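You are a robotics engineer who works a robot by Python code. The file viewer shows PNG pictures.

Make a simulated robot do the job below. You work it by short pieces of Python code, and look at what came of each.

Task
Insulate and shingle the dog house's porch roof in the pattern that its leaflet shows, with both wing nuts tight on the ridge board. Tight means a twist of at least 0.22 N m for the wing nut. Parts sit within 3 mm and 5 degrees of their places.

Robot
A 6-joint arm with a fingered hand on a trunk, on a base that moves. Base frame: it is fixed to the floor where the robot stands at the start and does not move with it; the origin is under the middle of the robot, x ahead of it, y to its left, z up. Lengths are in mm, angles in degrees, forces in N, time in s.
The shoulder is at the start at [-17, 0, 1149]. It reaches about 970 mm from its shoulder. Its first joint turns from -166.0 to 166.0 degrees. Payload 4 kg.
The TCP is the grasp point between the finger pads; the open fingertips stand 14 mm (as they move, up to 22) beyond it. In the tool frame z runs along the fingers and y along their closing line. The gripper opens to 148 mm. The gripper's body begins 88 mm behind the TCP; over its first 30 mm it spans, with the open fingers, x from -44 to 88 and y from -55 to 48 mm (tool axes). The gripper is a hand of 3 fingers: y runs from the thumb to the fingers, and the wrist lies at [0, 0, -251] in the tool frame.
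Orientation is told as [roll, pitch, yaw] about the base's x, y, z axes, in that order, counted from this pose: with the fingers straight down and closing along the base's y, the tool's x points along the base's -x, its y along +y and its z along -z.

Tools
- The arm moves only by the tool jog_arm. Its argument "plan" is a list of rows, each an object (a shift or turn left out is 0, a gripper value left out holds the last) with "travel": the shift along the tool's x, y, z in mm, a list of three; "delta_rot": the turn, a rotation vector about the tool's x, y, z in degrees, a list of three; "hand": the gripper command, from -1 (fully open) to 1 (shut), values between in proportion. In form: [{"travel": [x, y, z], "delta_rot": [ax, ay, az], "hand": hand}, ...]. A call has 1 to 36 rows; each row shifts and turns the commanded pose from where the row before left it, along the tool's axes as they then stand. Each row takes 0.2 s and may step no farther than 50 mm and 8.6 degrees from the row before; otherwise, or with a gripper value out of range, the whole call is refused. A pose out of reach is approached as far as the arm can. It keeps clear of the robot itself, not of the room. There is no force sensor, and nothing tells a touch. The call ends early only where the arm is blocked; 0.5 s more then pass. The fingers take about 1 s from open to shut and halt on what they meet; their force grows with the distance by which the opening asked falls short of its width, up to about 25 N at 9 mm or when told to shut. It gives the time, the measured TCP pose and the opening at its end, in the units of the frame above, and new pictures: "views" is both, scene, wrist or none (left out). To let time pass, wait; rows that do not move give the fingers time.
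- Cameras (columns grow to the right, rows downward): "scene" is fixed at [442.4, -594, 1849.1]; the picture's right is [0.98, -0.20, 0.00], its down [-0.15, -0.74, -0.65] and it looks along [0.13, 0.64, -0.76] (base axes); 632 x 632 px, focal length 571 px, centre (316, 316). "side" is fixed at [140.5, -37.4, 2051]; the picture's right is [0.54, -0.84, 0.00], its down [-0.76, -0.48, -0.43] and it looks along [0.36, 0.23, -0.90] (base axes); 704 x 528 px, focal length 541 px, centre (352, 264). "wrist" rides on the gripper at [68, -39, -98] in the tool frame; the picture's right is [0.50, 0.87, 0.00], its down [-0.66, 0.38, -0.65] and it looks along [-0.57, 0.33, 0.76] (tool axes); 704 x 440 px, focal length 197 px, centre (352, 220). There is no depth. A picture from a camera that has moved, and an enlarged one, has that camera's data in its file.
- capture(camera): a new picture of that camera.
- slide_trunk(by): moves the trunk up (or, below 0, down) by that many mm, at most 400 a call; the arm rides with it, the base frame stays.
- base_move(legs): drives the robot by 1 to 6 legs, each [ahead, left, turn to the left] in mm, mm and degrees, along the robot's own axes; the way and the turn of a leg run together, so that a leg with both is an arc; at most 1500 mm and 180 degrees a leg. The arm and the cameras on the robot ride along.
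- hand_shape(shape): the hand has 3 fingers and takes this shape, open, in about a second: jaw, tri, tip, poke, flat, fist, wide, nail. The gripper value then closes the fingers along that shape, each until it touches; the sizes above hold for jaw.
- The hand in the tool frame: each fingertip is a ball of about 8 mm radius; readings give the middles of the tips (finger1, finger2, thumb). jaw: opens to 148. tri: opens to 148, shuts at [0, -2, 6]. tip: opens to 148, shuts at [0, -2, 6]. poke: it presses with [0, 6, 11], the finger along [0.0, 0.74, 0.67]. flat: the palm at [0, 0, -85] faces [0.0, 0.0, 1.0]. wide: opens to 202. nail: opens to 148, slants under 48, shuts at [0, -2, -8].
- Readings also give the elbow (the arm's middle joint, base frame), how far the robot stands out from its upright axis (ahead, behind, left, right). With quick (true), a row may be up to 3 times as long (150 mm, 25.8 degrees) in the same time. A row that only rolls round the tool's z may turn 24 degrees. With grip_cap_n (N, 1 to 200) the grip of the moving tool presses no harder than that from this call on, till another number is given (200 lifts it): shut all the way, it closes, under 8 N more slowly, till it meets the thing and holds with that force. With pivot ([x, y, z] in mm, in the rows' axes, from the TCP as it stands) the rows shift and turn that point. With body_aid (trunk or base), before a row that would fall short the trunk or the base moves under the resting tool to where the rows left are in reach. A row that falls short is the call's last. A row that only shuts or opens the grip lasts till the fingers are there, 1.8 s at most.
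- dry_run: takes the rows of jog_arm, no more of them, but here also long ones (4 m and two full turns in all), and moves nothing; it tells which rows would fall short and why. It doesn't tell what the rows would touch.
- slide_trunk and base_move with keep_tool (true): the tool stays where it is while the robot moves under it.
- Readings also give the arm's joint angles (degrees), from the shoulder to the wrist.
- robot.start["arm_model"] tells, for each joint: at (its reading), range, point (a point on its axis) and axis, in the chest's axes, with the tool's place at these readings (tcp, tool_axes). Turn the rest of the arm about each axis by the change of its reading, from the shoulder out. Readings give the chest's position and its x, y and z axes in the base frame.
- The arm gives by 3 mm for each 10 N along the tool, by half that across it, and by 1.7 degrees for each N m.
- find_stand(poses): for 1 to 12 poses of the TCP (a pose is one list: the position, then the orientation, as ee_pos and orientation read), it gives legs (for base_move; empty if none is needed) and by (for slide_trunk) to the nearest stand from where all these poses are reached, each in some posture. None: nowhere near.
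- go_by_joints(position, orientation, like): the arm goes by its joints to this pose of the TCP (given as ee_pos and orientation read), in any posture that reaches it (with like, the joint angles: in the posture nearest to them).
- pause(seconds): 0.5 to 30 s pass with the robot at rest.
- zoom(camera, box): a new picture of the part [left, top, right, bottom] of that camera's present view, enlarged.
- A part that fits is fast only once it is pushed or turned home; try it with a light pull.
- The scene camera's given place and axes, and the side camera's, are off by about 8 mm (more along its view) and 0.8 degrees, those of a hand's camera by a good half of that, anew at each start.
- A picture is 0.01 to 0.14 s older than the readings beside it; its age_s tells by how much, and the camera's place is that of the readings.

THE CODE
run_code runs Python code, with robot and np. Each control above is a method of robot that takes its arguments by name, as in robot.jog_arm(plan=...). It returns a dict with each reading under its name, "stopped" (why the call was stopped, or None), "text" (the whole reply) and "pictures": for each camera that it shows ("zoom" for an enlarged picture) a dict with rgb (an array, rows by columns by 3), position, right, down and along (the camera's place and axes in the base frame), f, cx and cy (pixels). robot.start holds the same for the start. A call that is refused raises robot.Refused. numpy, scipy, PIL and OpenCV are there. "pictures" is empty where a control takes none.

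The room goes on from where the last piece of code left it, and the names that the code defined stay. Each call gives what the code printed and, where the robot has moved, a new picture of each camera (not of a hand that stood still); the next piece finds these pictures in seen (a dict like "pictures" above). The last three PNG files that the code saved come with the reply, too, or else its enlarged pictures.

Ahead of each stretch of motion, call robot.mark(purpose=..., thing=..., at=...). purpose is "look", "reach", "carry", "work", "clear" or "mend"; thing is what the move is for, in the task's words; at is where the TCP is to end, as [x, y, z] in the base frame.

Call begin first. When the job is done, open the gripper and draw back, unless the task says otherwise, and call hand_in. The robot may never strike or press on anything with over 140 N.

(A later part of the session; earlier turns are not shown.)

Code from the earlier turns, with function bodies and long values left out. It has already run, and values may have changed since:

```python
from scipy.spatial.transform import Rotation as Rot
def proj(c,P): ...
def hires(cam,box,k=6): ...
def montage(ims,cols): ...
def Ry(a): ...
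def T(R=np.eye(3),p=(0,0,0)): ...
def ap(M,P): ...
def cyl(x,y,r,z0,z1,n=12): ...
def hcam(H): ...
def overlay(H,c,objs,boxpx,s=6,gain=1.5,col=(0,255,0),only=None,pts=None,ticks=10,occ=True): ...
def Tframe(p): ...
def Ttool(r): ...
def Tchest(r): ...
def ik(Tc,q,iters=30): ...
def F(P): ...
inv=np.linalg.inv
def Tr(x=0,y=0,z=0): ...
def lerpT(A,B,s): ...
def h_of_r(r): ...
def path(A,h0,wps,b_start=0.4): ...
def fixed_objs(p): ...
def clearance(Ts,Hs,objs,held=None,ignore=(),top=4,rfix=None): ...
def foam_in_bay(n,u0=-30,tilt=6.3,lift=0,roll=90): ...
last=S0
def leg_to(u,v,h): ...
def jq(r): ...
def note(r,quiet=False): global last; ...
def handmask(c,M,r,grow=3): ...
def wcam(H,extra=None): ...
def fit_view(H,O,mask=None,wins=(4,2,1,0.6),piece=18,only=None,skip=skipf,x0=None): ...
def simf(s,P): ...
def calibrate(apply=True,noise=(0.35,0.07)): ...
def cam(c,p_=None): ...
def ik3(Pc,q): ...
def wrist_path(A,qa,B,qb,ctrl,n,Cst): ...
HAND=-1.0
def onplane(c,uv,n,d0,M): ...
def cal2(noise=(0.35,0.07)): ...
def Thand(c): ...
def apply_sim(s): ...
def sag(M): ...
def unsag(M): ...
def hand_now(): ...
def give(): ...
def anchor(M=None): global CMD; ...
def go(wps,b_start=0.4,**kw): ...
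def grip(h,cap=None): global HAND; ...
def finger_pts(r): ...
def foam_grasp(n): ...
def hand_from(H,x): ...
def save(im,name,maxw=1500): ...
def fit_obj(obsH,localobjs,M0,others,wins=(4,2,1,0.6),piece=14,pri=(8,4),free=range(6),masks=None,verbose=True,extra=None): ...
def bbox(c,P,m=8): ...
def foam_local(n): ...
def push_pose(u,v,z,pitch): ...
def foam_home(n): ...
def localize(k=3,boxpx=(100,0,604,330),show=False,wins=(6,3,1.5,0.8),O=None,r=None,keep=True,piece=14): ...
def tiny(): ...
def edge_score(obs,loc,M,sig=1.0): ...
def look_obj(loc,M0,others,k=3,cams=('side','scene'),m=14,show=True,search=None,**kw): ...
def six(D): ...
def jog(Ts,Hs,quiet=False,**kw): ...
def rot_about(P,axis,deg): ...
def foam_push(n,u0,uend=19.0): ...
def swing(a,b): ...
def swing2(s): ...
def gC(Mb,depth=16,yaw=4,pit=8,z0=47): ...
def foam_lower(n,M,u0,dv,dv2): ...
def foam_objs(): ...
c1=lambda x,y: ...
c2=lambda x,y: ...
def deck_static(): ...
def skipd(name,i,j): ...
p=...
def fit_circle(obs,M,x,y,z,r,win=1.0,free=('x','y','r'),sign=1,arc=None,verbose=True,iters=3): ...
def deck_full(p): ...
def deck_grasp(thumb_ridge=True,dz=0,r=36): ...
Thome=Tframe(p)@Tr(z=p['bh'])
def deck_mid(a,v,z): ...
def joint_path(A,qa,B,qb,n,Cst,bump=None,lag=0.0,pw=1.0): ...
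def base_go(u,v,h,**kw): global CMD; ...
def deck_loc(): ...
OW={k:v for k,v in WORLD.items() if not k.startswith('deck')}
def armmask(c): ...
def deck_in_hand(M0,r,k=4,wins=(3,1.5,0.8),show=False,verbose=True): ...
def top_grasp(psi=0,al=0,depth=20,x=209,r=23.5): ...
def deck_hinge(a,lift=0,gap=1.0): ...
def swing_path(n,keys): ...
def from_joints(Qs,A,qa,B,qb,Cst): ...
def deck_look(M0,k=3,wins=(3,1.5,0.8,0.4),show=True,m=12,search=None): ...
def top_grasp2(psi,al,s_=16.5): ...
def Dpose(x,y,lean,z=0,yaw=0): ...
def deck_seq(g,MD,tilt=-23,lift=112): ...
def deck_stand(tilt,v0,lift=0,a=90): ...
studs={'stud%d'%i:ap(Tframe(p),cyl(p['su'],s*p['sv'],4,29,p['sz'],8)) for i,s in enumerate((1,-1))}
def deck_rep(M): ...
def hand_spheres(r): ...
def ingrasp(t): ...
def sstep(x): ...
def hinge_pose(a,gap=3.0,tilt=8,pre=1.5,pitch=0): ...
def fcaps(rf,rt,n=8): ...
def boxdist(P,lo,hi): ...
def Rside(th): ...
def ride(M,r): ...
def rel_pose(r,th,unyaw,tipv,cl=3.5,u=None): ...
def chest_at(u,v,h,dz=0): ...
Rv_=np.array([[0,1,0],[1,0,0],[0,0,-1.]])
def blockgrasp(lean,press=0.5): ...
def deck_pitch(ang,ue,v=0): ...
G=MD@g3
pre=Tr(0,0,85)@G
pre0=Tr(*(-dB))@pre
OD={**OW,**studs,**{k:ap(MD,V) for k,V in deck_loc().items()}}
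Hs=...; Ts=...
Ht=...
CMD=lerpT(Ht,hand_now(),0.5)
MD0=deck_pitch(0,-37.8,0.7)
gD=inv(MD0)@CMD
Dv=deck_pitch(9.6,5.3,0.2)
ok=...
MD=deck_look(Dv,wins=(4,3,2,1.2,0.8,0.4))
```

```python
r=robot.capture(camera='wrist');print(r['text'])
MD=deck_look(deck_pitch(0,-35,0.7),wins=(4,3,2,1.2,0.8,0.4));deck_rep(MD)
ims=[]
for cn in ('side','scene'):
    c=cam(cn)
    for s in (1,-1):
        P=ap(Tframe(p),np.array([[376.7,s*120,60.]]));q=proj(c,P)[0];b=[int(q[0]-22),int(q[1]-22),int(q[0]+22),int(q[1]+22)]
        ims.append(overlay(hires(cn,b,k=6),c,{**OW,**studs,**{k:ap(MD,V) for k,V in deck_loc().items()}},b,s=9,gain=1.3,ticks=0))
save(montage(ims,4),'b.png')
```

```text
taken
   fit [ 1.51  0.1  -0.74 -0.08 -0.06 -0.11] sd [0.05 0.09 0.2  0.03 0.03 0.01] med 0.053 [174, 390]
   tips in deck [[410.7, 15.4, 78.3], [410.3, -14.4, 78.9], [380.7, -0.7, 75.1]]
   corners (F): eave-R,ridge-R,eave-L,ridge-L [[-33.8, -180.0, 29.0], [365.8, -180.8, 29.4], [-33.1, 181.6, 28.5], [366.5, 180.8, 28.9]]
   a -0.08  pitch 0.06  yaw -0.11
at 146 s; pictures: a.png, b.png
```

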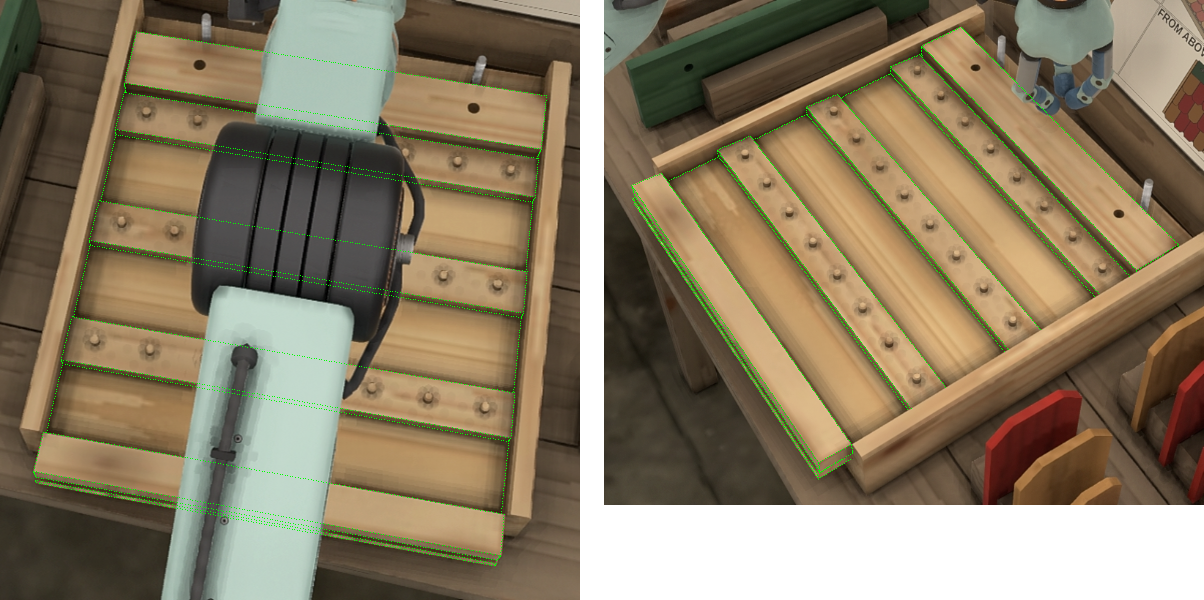

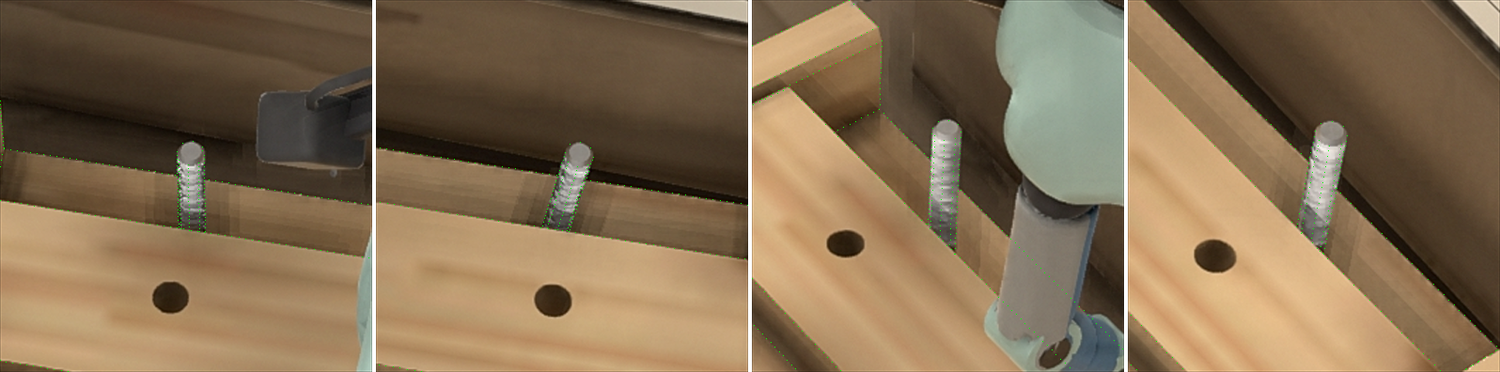

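```python
r=robot.pause(seconds=0.5);note(r)
obs=[]
for s in (1,-1):
    P=ap(Tframe(p),np.array([[376.7,s*120,86.]]));ob=[]
    for cn in ('side','scene'):
        c=cam(cn);q=proj(c,P)[0];b=[int(q[0]-7),int(q[1]-7),int(q[0]+8),int(q[1]+8)];H=hires(cn,b,k=6)
        obs.append(overlay(H,c,{},b,s=24,gain=1.3,ticks=0,pts=ap(Tframe(p),np.array([[376.7,s*120,z] for z in (80,83,86,89,92)]))))
save(montage(obs,4),'a.png')
```

```text
t 146.5 stopped None | pos [739.9, 217.4, 942.9] [7.4, 0.3, -67.6] F [368.83  -1.57 114.51] | w 0.0 tips [[7.5, 3.1, 6.7], [-6.2, 3.1, 6.5], [-0.1, -10.8, 6.9]] | q [10.1 54.8 61.4  1.2 52.6 -1.1]
at 146 s; pictures: scene, wrist, side, a.png
```

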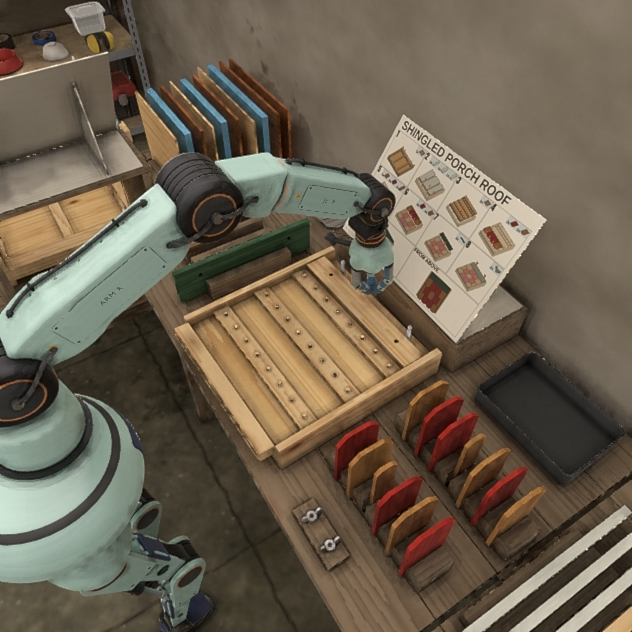

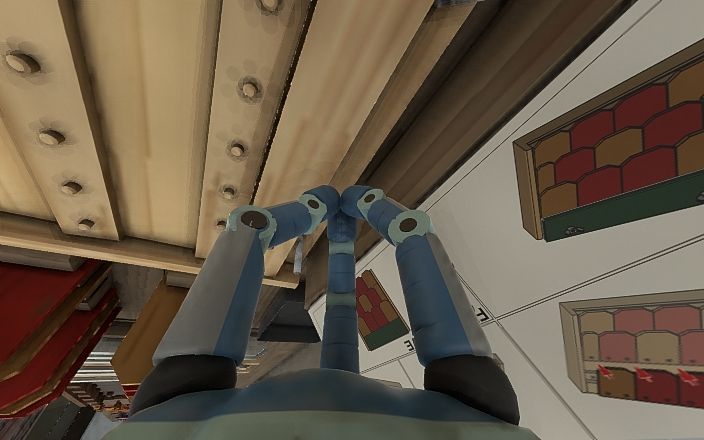

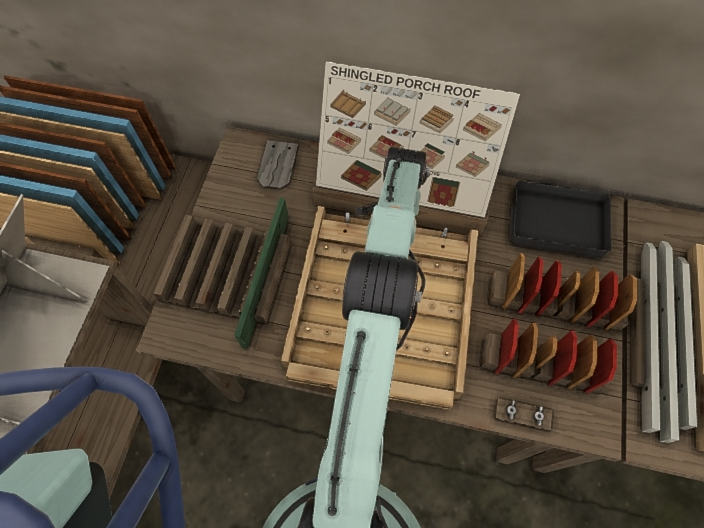

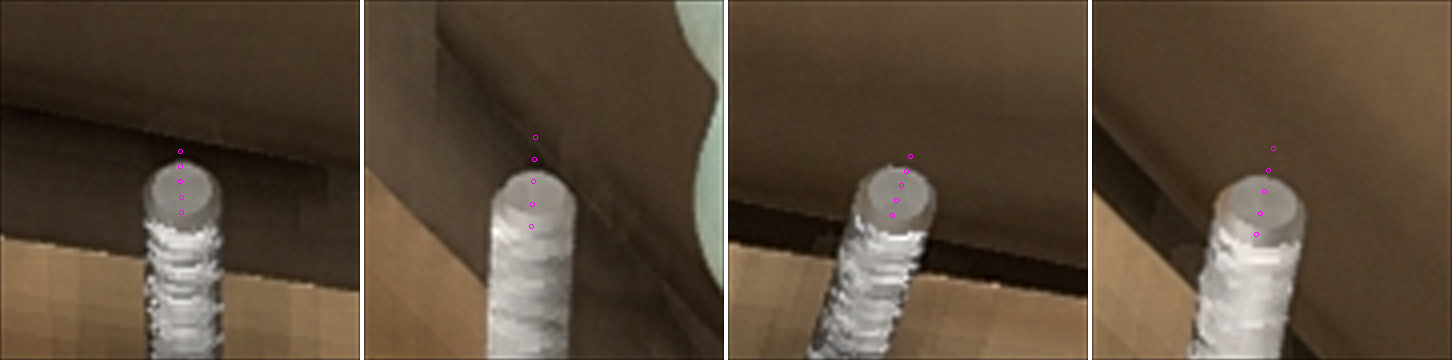

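```python
p['sz']=85.0
studs={'stud%d'%i:ap(Tframe(p),cyl(p['su'],s*p['sv'],4,29,p['sz'],8)) for i,s in enumerate((1,-1))}
MD0=deck_pitch(0,-33.5,0.3);g3=blockgrasp(3.2,press=0.3);G=MD0@g3
Mh=hand_now();print('CMD',F(CMD[:3,3]),'cam',F(Mh[:3,3]))
off=Tr(*(-0.5*(Mh[:3,3]-CMD[:3,3]))); CMD=inv(off)@CMD
robot.mark(purpose='mend',thing='deck',at=[round(float(x)) for x in G[:3,3]])
ok=go([dict(T=Tr(0,0,32)@G,v=60,b=0.25,h=h_of_r(80.5),t=1.1),dict(T=G,v=50,b=0.3)],b_start=0.2)
def dk(M,show=False):
    global MD
    MD=deck_look(M,wins=(3,2,1.2,0.8,0.4),show=show);deck_rep(MD)
if ok:
    dk(MD0)
    grip(1,200);dk(MD0)
    tp=np.array(last['fingertips']);print('gap',(tp[0,1]+tp[1,1])/2-tp[2,1]-16)
```

```text
CMD [368.24   0.35 111.43] cam [367.87  -0.37 112.79]
t 149.4 stopped None | pos [712.9, 208.7, 877.2] [-3.1, 0.0, -67.6] F [340.55   0.69  48.81] | w 145.1 tips [[70.1, 41.7, 5.8], [-69.6, 41.5, 6.3], [0.8, -80.5, 5.7]] | q [ 9.9 63.5 54.5  0.7 61.3 -0.7]
   err(tool) [0.39 2.73 2.45] [-0.1   0.    0.03]
   chain err (base) [ 1.67  0.82 -1.47] [ 0.02 -0.05  0.01]
   fit [-0.02  0.46 -0.64 -0.07 -0.04 -0.1 ] sd [0.05 0.09 0.2  0.03 0.03 0.01] med 0.054 [191, 380]
   tips in deck [[412.5, 70.7, 12.1], [412.5, -69.0, 11.6], [290.6, 1.2, 18.9]]
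   corners (F): eave-R,ridge-R,eave-L,ridge-L [[-33.8, -180.1, 29.1], [365.8, -180.8, 29.4], [-33.2, 181.6, 28.7], [366.5, 180.9, 29.0]]
   a -0.07  pitch 0.04  yaw -0.10
t 150.7 stopped None | pos [713.7, 209.8, 877.8] [-3.1, 0.0, -67.6] F [341.71   1.4   49.41] | w 122.2 tips [[56.1, 34.0, 5.0], [-59.7, 34.5, 5.4], [0.5, -74.2, 6.2]] | q [ 9.8 63.5 54.5  0.7 61.2 -0.5]
   fit [-0.01  0.48 -0.66 -0.07 -0.04 -0.1 ] sd [0.05 0.09 0.2  0.03 0.03 0.01] med 0.054 [192, 381]
   tips in deck [[405.8, 57.1, 11.2], [406.2, -58.7, 10.7], [297.7, 1.5, 15.8]]
   corners (F): eave-R,ridge-R,eave-L,ridge-L [[-33.8, -180.0, 29.1], [365.8, -180.8, 29.4], [-33.2, 181.6, 28.6], [366.5, 180.9, 28.9]]
   a -0.07  pitch 0.04  yaw -0.10
gap 92.45
at 151 s; pictures: scene, wrist, side, a.png
```

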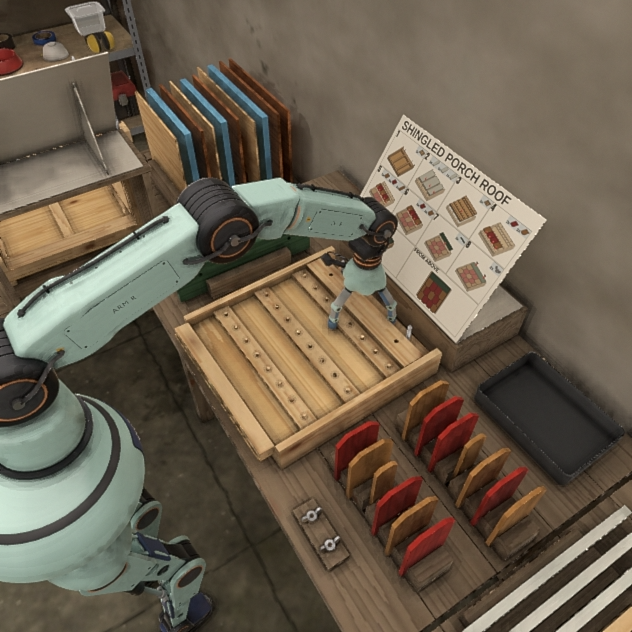

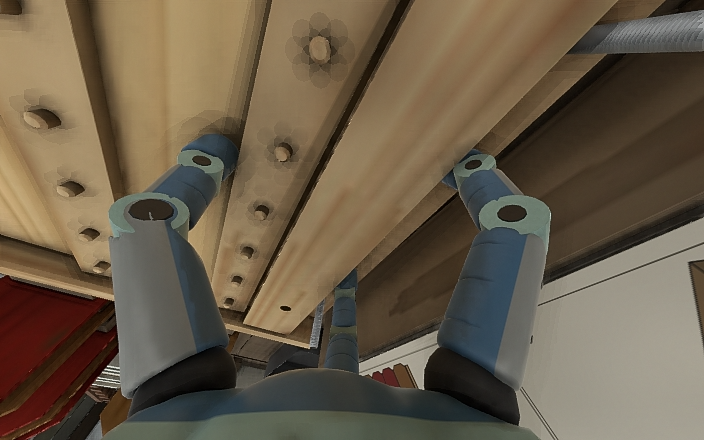

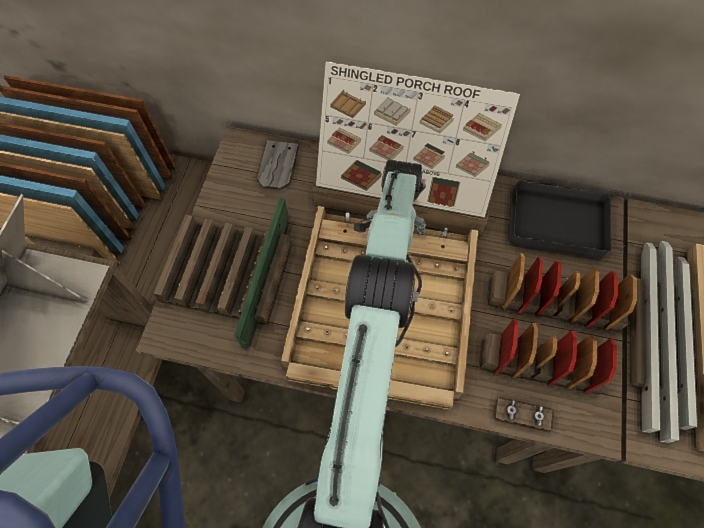

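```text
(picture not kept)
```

```python
def deck_wrist(M0,show=False):
    H=hires('wrist',[0,0,600,340],k=3);Mh=Thand(hcam(H));c=wcam(H);tp=np.array(last['fingertips']);r_=np.hypot(tp[:,0],tp[:,1]).mean()
    M=fit_obj([(H,c)],deck_loc(),M0,{},wins=(3,1.5,0.8),piece=10,masks=[handmask(c,Mh,r_,8)],pri=(4,3),verbose=False)
    D=inv(M)@Mh;print('   wrist: tips in deck',[ap(D,t_).round(1).tolist() for t_ in tp],'lean %.2f'%np.degrees(np.arcsin(-D[0,2])),'gap %.1f'%((tp[0,1]+tp[1,1])/2-tp[2,1]-16))
    if show: save(overlay(H,c,{k:ap(M,V) for k,V in deck_loc().items()},[0,0,600,340],s=2.2,gain=1.3,ticks=0),'a.png')
    else: tiny()
    return D
Dw0=deck_wrist(MD)
gD=inv(MD0)@CMD;tt=np.array([298,0,17.])
def biased(b): return Tr(*tt)@T(Ry(-b))@Tr(*(-tt))@gD
ok=go([dict(T=deck_pitch(3,-33.5,0.3)@biased(1.3),v=30,b=0.3)],b_start=0.3)
dk(deck_pitch(2.5,-33.5,0.3));Dw=deck_wrist(MD,show=True);print(give())
```

```text
wrist: tips in deck [[405.6, 57.1, 10.8], [406.3, -58.7, 10.5], [297.6, 1.4, 15.4]] lean 3.01 gap 92.5
t 152.9 stopped None | pos [708.4, 205.8, 895.8] [1.8, 0.2, -67.4] F [335.29  -0.28  67.41] | w 86.4 tips [[30.7, 30.6, 4.8], [-32.9, 31.1, 5.8], [-0.1, -70.9, 5.2]] | q [ 9.9 57.2 64.4  1.1 52.8 -1.1]
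   err(tool) [-0.58 -1.02  3.3 ] [-0.7   0.2  -0.16]
   chain err (base) [-1.23 -1.42 -2.19] [ 0.43 -0.53  0.21]
   fit [-3.29  0.36 -0.7   0.04  0.11 -0.22] sd [0.05 0.1  0.24 0.04 0.03 0.01] med 0.060 [192, 413]
   tips in deck [[404.9, 33.9, 19.1], [405.7, -29.7, 17.9], [303.6, 2.5, 19.7]]
   corners (F): eave-R,ridge-R,eave-L,ridge-L [[-37.4, -180.2, 27.0], [361.9, -181.7, 43.7], [-36.0, 181.5, 27.4], [363.3, 179.9, 44.0]]
   a 0.05  pitch 2.39  yaw -0.22
   wrist: tips in deck [[403.9, 33.0, 18.2], [404.8, -30.5, 17.0], [302.6, 1.5, 18.7]] lean 0.55 gap 85.8
(array([ 2.51,  1.2 , -2.44]), array([0.03, 0.03, 0.03]))
at 153 s; pictures: scene, wrist, side, a.png
```

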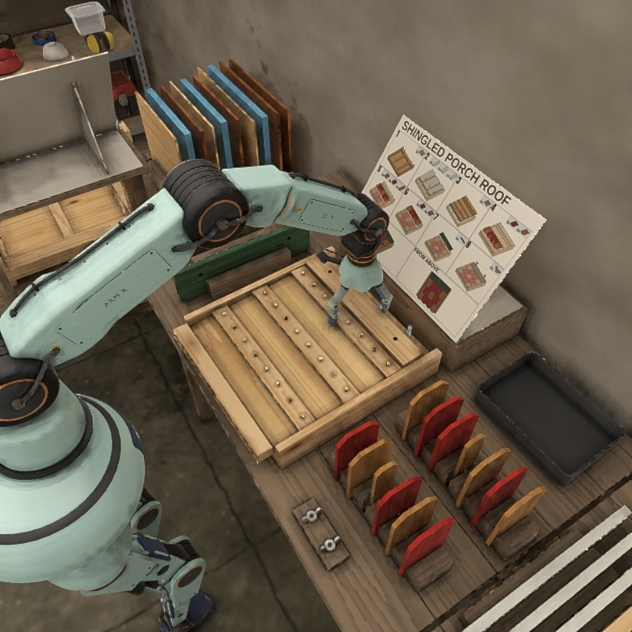

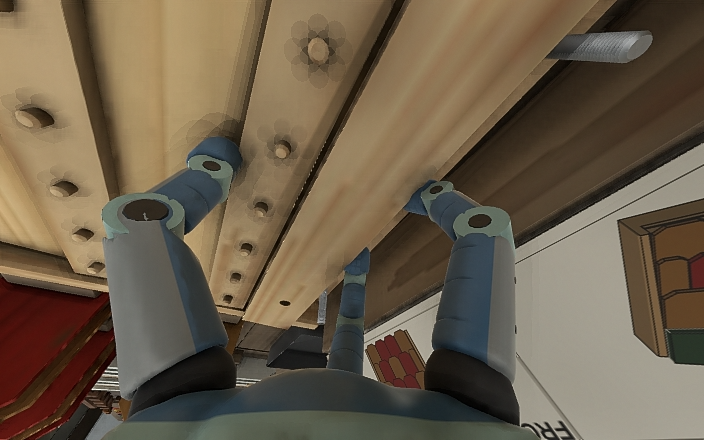

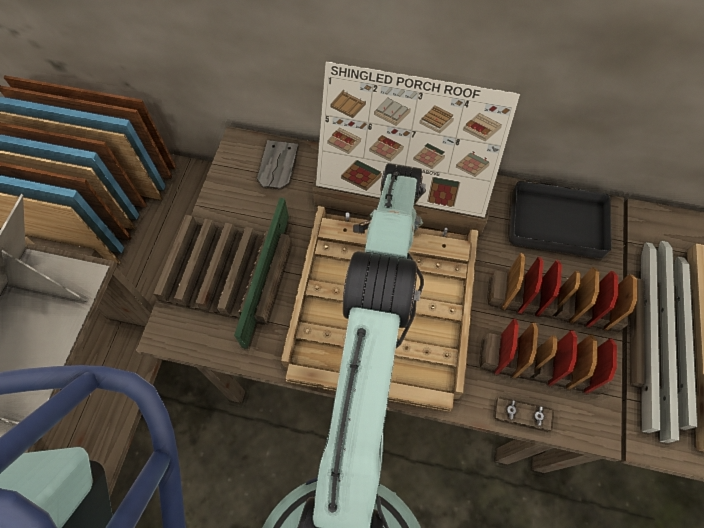

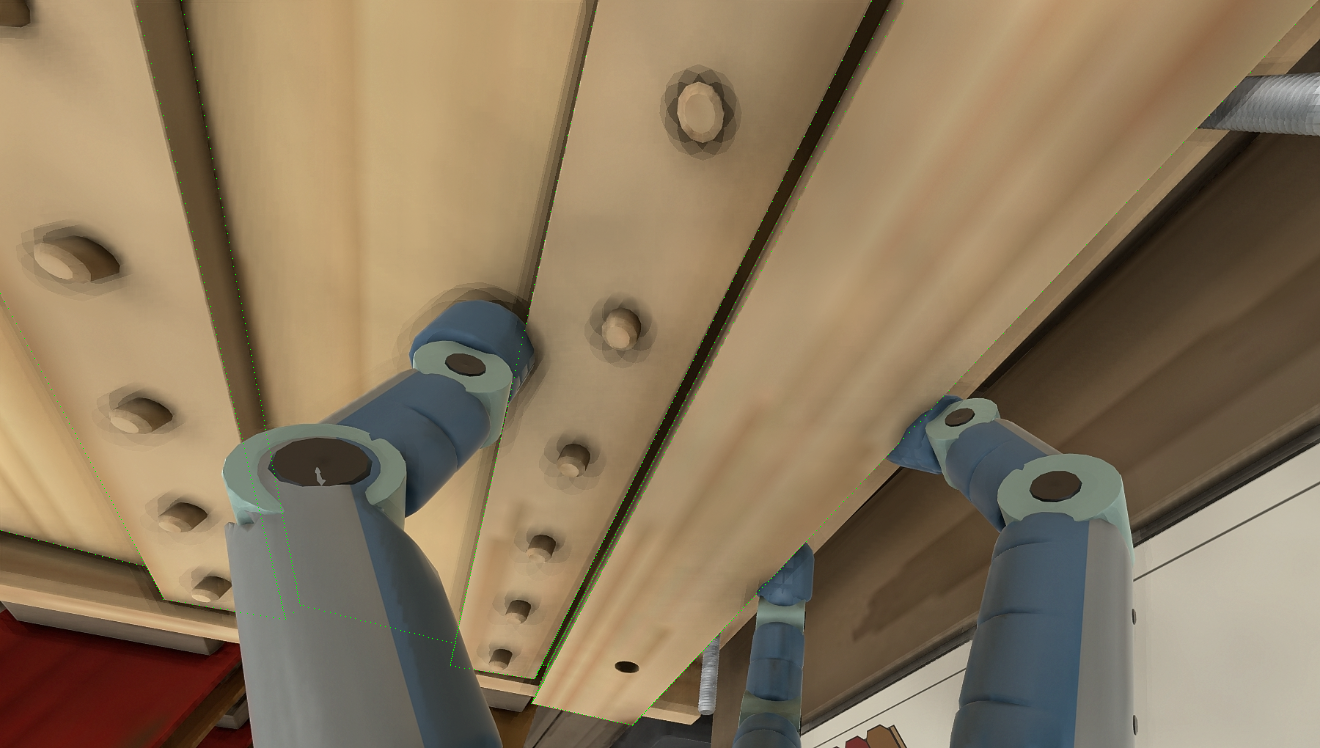

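```python
r=robot.pause(seconds=1.0);note(r)
Dw=deck_wrist(MD);dk(MD)
b=[150,100,290,240];Hw=hires('wrist',b,k=6);c=cam('scene');q=proj(c,ap(MD,np.array([[302,0,20.]])))[0];b2=[int(q[0]-22),int(q[1]-30),int(q[0]+22),int(q[1]+14)]
save(montage([overlay(Hw,wcam(Hw),{},b,s=4.5,gain=1.5,ticks=0),overlay(hires('scene',b2,k=6),c,{k:ap(MD,V) for k,V in deck_loc().items()},b2,s=14,gain=1.3,ticks=0,pts=[ap(MD,np.array([302.6,1.5,18.7]))])],2),'a.png')
```

```text
t 153.9 stopped None | pos [708.4, 205.8, 895.7] [1.8, 0.2, -67.5] F [335.29  -0.28  67.31] | w 86.3 tips [[29.5, 30.4, 5.8], [-33.6, 30.2, 6.5], [0.0, -73.0, 5.4]] | q [ 9.9 57.1 64.5  1.1 52.8 -1. ]
   wrist: tips in deck [[404.8, 31.2, 17.2], [405.0, -31.9, 16.4], [301.6, 1.1, 18.3]] lean 0.41 gap 87.3
   fit [-1.09 -0.04  0.02  0.    0.02  0.01] sd [0.05 0.09 0.24 0.04 0.03 0.01] med 0.059 [192, 414]
   tips in deck [[405.7, 32.6, 18.1], [405.8, -30.5, 17.2], [302.5, 2.6, 19.5]]
   corners (F): eave-R,ridge-R,eave-L,ridge-L [[-38.5, -180.2, 27.0], [360.8, -181.7, 43.5], [-37.2, 181.4, 27.4], [362.1, 179.9, 43.9]]
   a 0.06  pitch 2.37  yaw -0.21
at 154 s; pictures: scene, wrist, side, a.png
```

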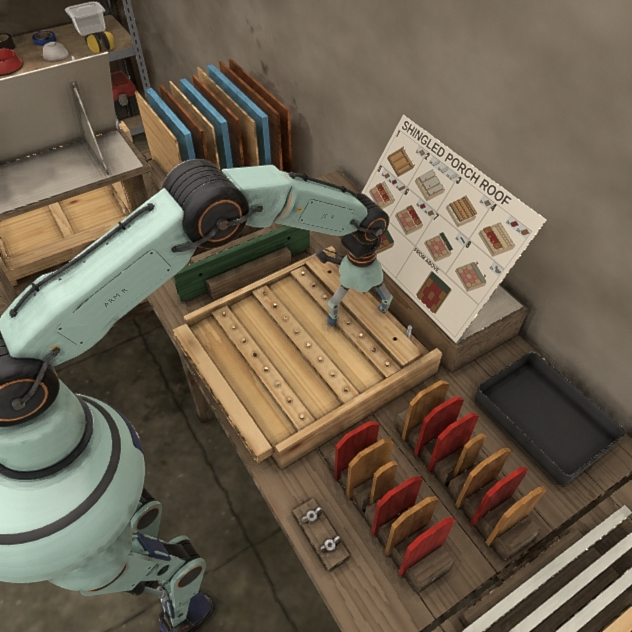

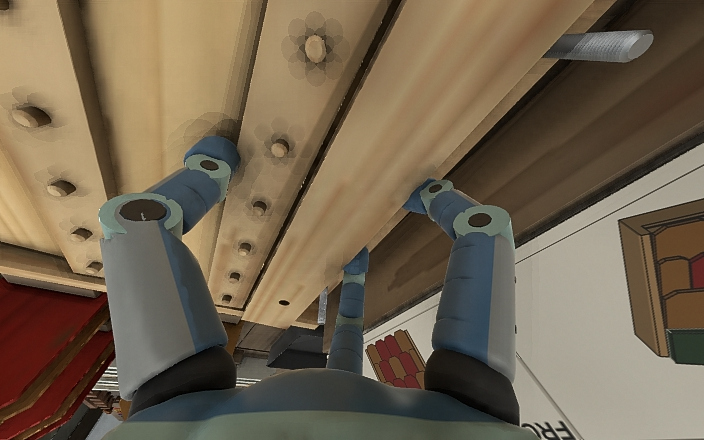

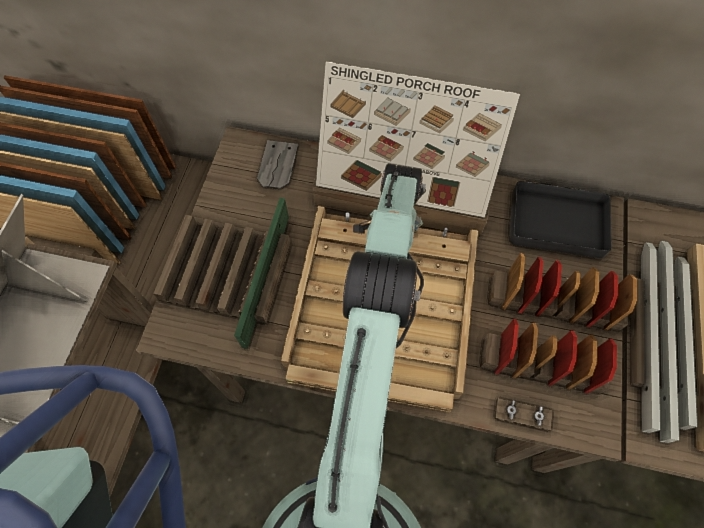

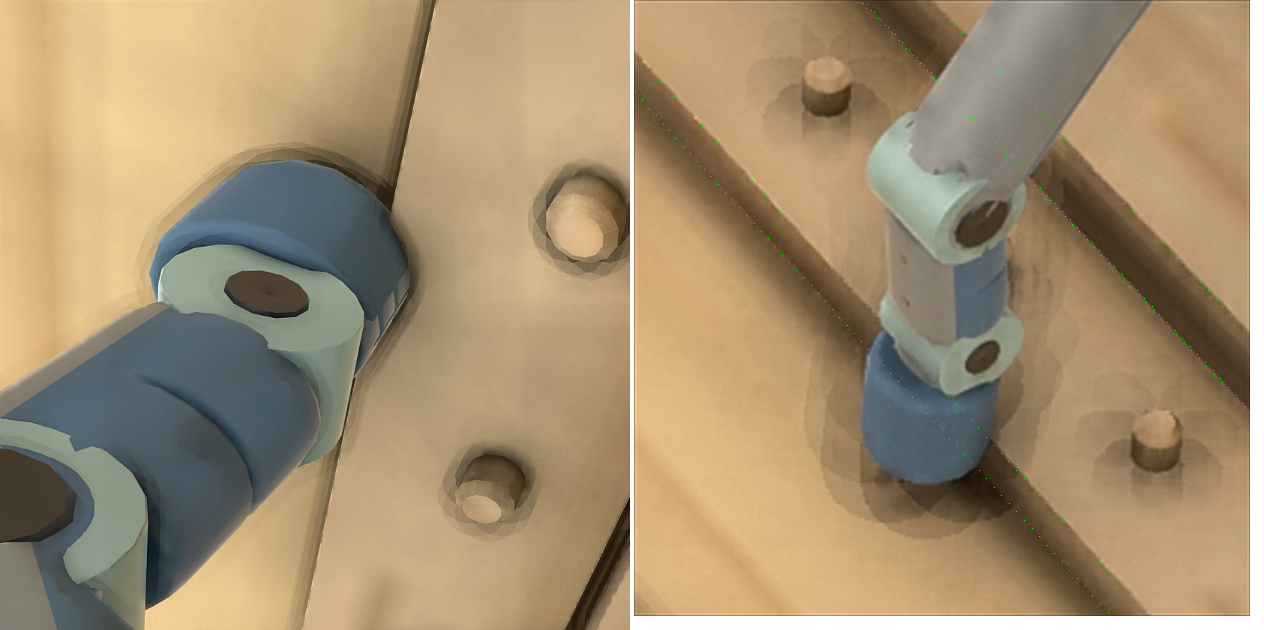

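```python
gD=inv(deck_pitch(2.37,-37.9,-0.6))@CMD
Dv=deck_pitch(9.5,5.3+1.0,0.1)
robot.mark(purpose='carry',thing='deck',at=[round(float(x)) for x in (Thome@gD)[:3,3]])
ok=go([dict(T=deck_pitch(10.5,-37,0.0)@gD,v=70,b=0.3),dict(T=Dv@gD,v=60,b=0.3)],b_start=0.35)
def quickdeck(M0):
    global MD
    loc=deck_loc();obs=[]
    for cn in ('side','scene'):
        c=cam(cn);P=np.vstack([ap(M0,V) for V in loc.values()]);obs.append((hires(cn,bbox(c,P,14),k=2),c))
    return obs
dk(Dv,show=True)
print('holes',[F(ap(MD,np.array([376.6,s*120,0]))).round(1).tolist() for s in (1,-1)])
```

```text
t 157.0 stopped None | pos [743.4, 220.9, 944.2] [8.4, 0.2, -67.5] F [373.4    0.33 115.81] | w 12.1 tips [[6.4, 1.9, 7.3], [-7.1, 3.7, 7.3], [0.5, -24.5, 6.7]] | q [10.1 54.6 61.6  1.3 51.6 -1.3]
   err(tool) [-0.67  0.62  2.71] [-0.17  0.21 -0.04]
   chain err (base) [ 0.64 -0.72 -1.48] [ 0.23 -0.04  0.11]
   fit [ 2.96 -1.02 -4.04  1.2   0.36  0.13] sd [0.1  0.17 0.58 0.11 0.12 0.04] med 0.093 [116, 203]
   tips in deck [[372.4, 6.8, 23.7], [374.2, -6.7, 23.9], [346.0, 0.9, 24.8]]
   corners (F): eave-R,ridge-R,eave-L,ridge-L [[10.9, -181.7, 22.3], [405.5, -180.8, 85.8], [8.9, 179.9, 29.7], [403.5, 180.8, 93.2]]
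   a 1.18  pitch 9.14  yaw 0.13
holes [[381.0, 119.9, 88.3], [382.4, -120.0, 83.4]]
at 157 s; pictures: scene, wrist, side, a.png
```

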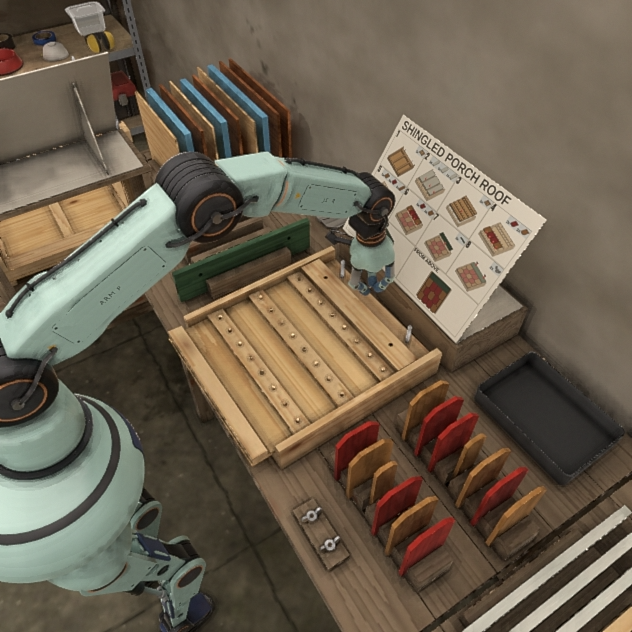

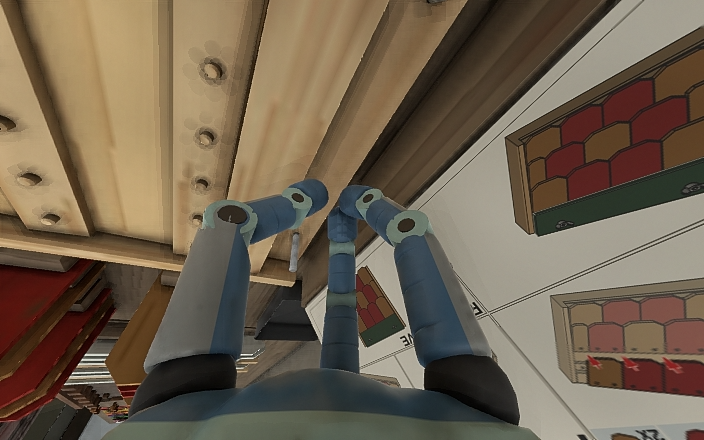

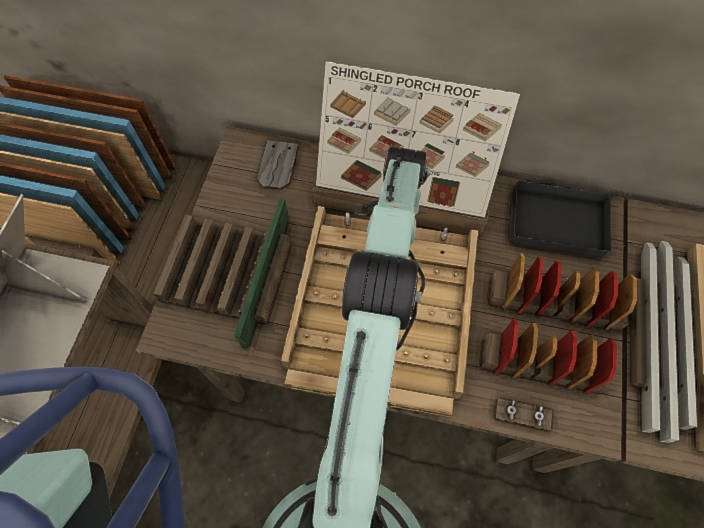

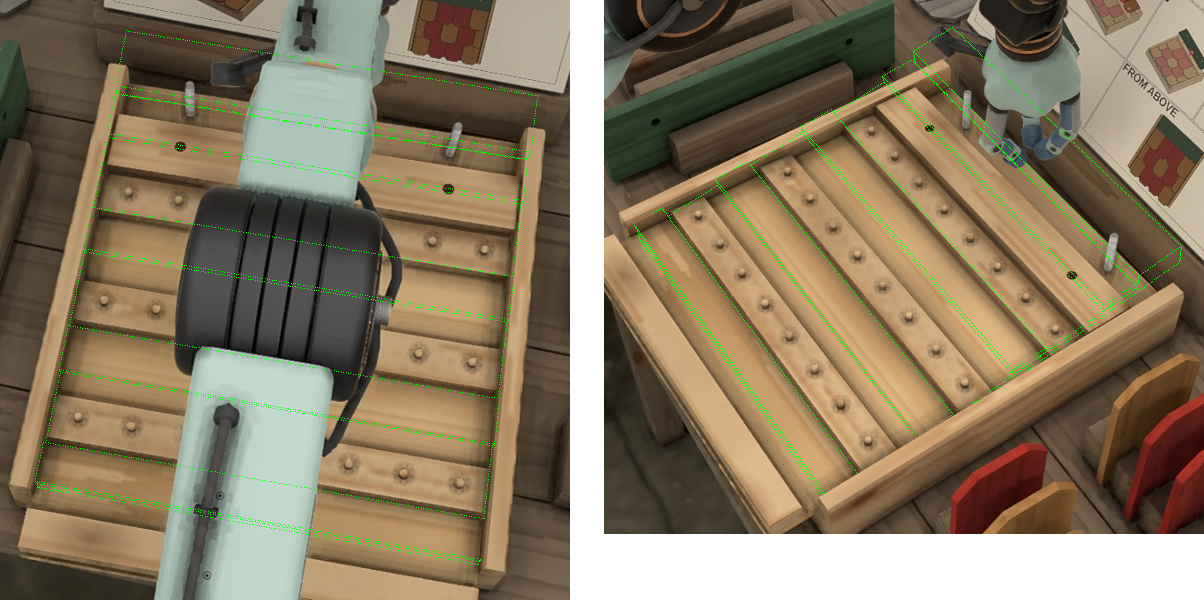

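```python
dk(deck_pitch(0,-51,0.3),show=True)
ue=F(MD[:3,3])[0];print(ue)
MD0=deck_pitch(0,ue,F(ap(MD,np.array([370,0,0.])))[1])
def blockgrasp1(lean,above=0.3):
    r1=(p['dL']-p['dr']+16)/np.cos(np.radians(lean))/1.5
    th=np.array([p['dr']-8,0,17.2+8+above]);R=Ry(lean)@Rv_
    return T(R,th-R@np.array([0,-r1,6])),r1
g3,r1=blockgrasp1(7.5);print(r1,ap(g3,np.array([0,r1/2,6])),ap(g3,np.array([0,-r1-7,6])))
W=[Tr(0,0,30)@MD0@g3,MD0@g3]+[deck_pitch(a,u_)@g3 for a,u_ in ((5,ue),(10.5,ue),(9.5,5),(6,2),(4,1),(2,0),(0,0))]
Ci=inv(Tchest(last));q=jq(last)
for M in W:
    q,okk=ik(Ci@M,q);print(okk,q.round(0))
```

```text
fit [ 1.8   0.1  -0.64 -0.01 -0.05 -0.08] sd [0.05 0.09 0.2  0.03 0.03 0.01] med 0.054 [178, 400]
   tips in deck [[423.0, 6.4, 79.5], [424.8, -7.1, 79.7], [396.8, 0.4, 76.3]]
   corners (F): eave-R,ridge-R,eave-L,ridge-L [[-49.5, -180.4, 28.9], [350.2, -181.0, 29.3], [-48.9, 181.2, 28.8], [350.7, 180.6, 29.2]]
   a -0.01  pitch 0.05  yaw -0.08
-49.197335153306994
45.746609796441874 [407.65   0.    16.54] [332.68   0.    26.41]
True [10. 64. 47.  1. 72. -1.]
True [10. 67. 47.  1. 70. -1.]
True [10. 58. 59.  1. 61. -1.]
True [10. 50. 70.  1. 53. -1.]
True [10. 62. 45.  1. 67. -1.]
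True [10. 69. 34.  1. 74. -1.]
True [10. 75. 24.  1. 80. -0.]
False [10. 74. 28.  1. 79. -1.]
False [10. 76. 28.  1. 80. -0.]
at 157 s; pictures: a.png
```

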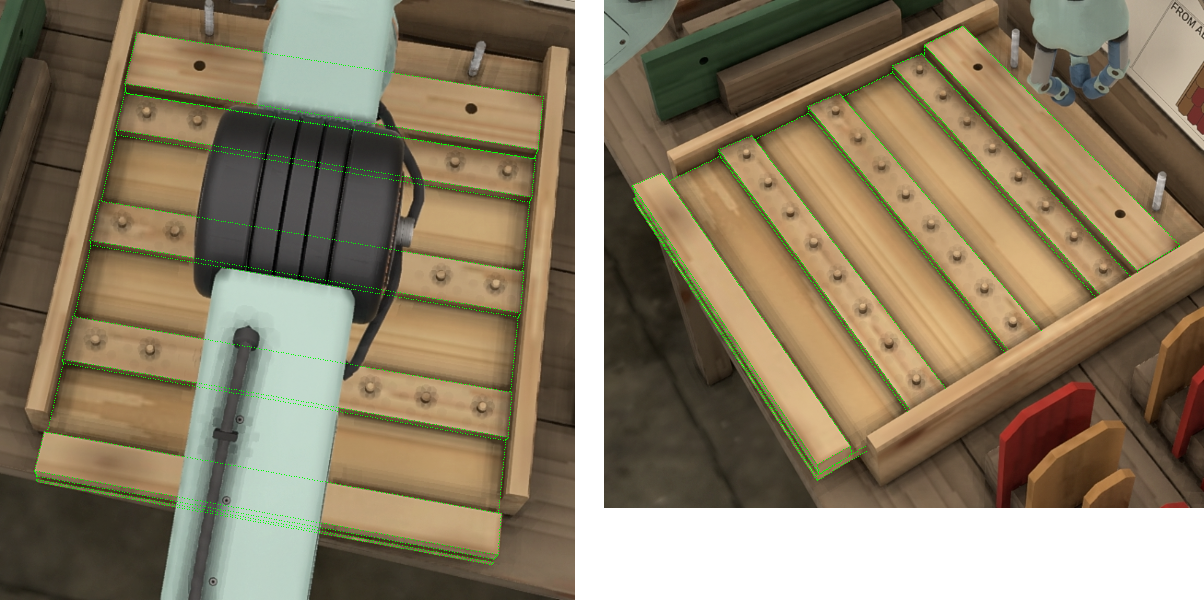

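```python
G=Tr(0,0,1.0)@MD0@g3
robot.mark(purpose='mend',thing='deck',at=[round(float(x)) for x in G[:3,3]])
ok=go([dict(T=Tr(0,0,24)@G,v=70,b=0.25,h=h_of_r(54),t=0.8),dict(T=G,v=50,b=0.3)],b_start=0.2,grip_cap_n=13)
if ok:
    Dw=deck_wrist(MD0)
    grip(1,13);Dw=deck_wrist(MD0,show=True)
```

```text
t 159.3 stopped None | pos [709.8, 205.4, 885.9] [-7.8, 0.2, -67.5] F [336.43  -1.18  57.51] | w 91.2 tips [[46.3, 26.6, 6.3], [-46.1, 27.7, 5.5], [0.2, -54.2, 7.1]] | q [10.  66.8 46.3  0.8 70.9 -0.9]
   err(tool) [-1.04 -0.13  1.47] [ 0.3   0.19 -0.09]
   chain err (base) [-0.47 -1.61 -0.31] [0.05 0.39 0.11]
   wrist: tips in deck [[409.5, 45.5, 16.6], [411.1, -46.9, 17.0], [329.5, -0.9, 26.6]] lean 7.76 gap 65.3
t 160.6 stopped None | pos [711.6, 206.4, 885.5] [-7.7, 0.2, -67.5] F [338.48  -0.94  57.11] | w 69.9 tips [[36.6, 21.8, 5.8], [-36.1, 22.7, 5.9], [0.1, -43.8, 5.8]] | q [10.  66.8 46.2  0.8 70.9 -0.9]
   wrist: tips in deck [[405.9, 35.7, 18.3], [407.1, -37.0, 17.8], [341.0, -1.1, 26.8]] lean 7.62 gap 50.0
at 161 s; pictures: scene, wrist, side, a.png
```

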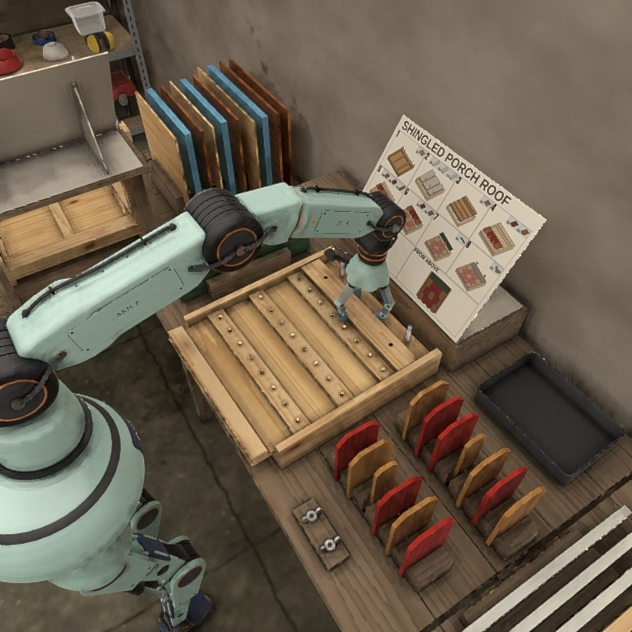

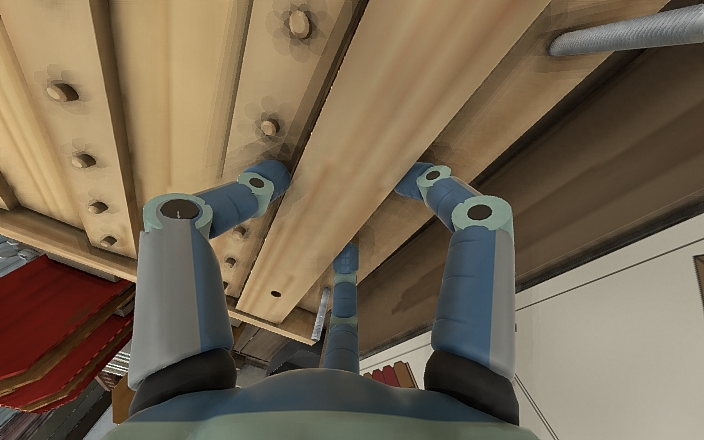

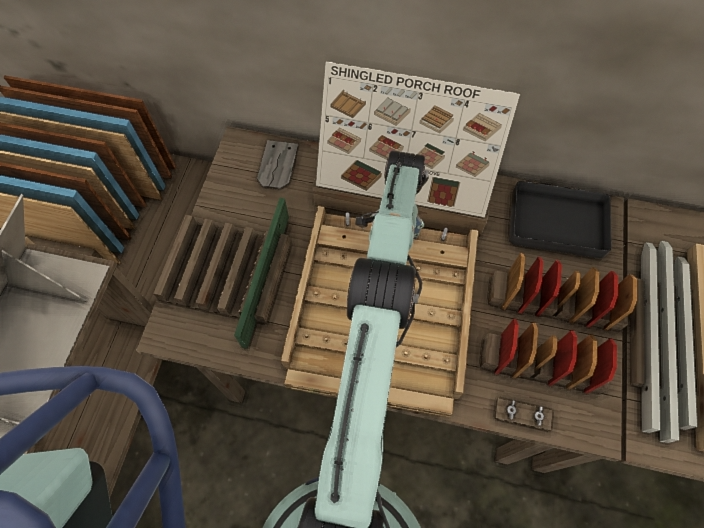

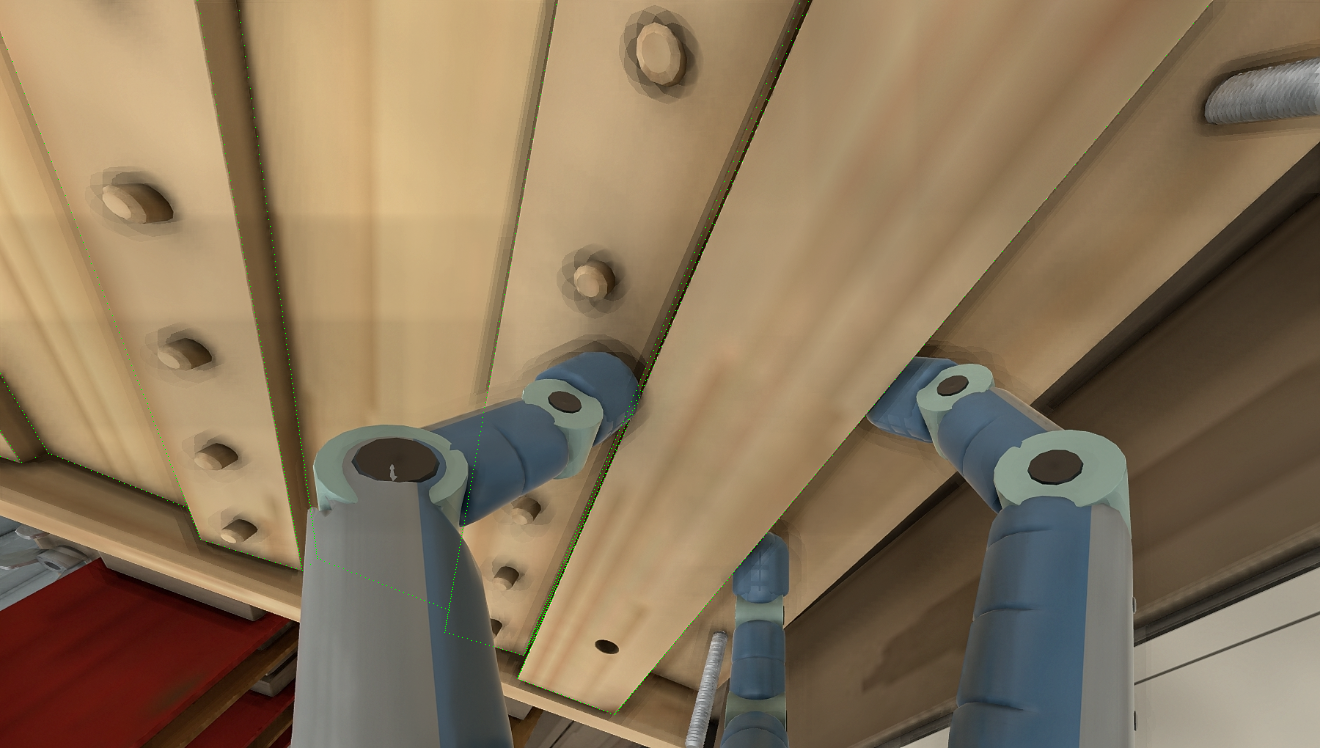

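```python
ok=jog([Tr(0,0,-2)@CMD,Tr(0,0,-4)@CMD],[1,1],grip_cap_n=4)
ok=jog([CMD,CMD],[1,1],grip_cap_n=13)
Dw=deck_wrist(MD0,show=True)
```

```text
t 161.5 stopped None | pos [711.4, 207.0, 883.8] [-7.6, 0.1, -67.4] F [338.52  -0.31  55.41] | w 64.7 tips [[31.1, 20.3, 5.6], [-31.0, 19.7, 6.9], [0.3, -45.6, 5.5]] | q [10.  67.4 45.2  0.8 71.1 -0.9]
   err(tool) [-0.17  1.69 -0.68] [ 0.1   0.08 -0.18]
   chain err (base) [ 1.12 -0.02  1.59] [0.03 0.17 0.21]
t 162.4 stopped None | pos [711.7, 207.3, 883.5] [-7.6, 0.1, -67.4] F [338.91  -0.15  55.11] | w 58.9 tips [[25.9, 19.8, 7.1], [-26.3, 19.1, 8.0], [-0.7, -47.4, 5.9]] | q [ 9.9 67.5 45.1  0.8 71.2 -0.9]
   err(tool) [-0.01  2.12 -0.44] [ 0.1   0.08 -0.18]
   chain err (base) [1.42 0.28 1.29] [0.03 0.17 0.21]
   wrist: tips in deck [[406.7, 25.9, 14.6], [406.2, -26.3, 13.6], [340.4, -1.1, 24.6]] lean 7.61 gap 50.8
at 162 s; pictures: scene, wrist, side, a.png
```

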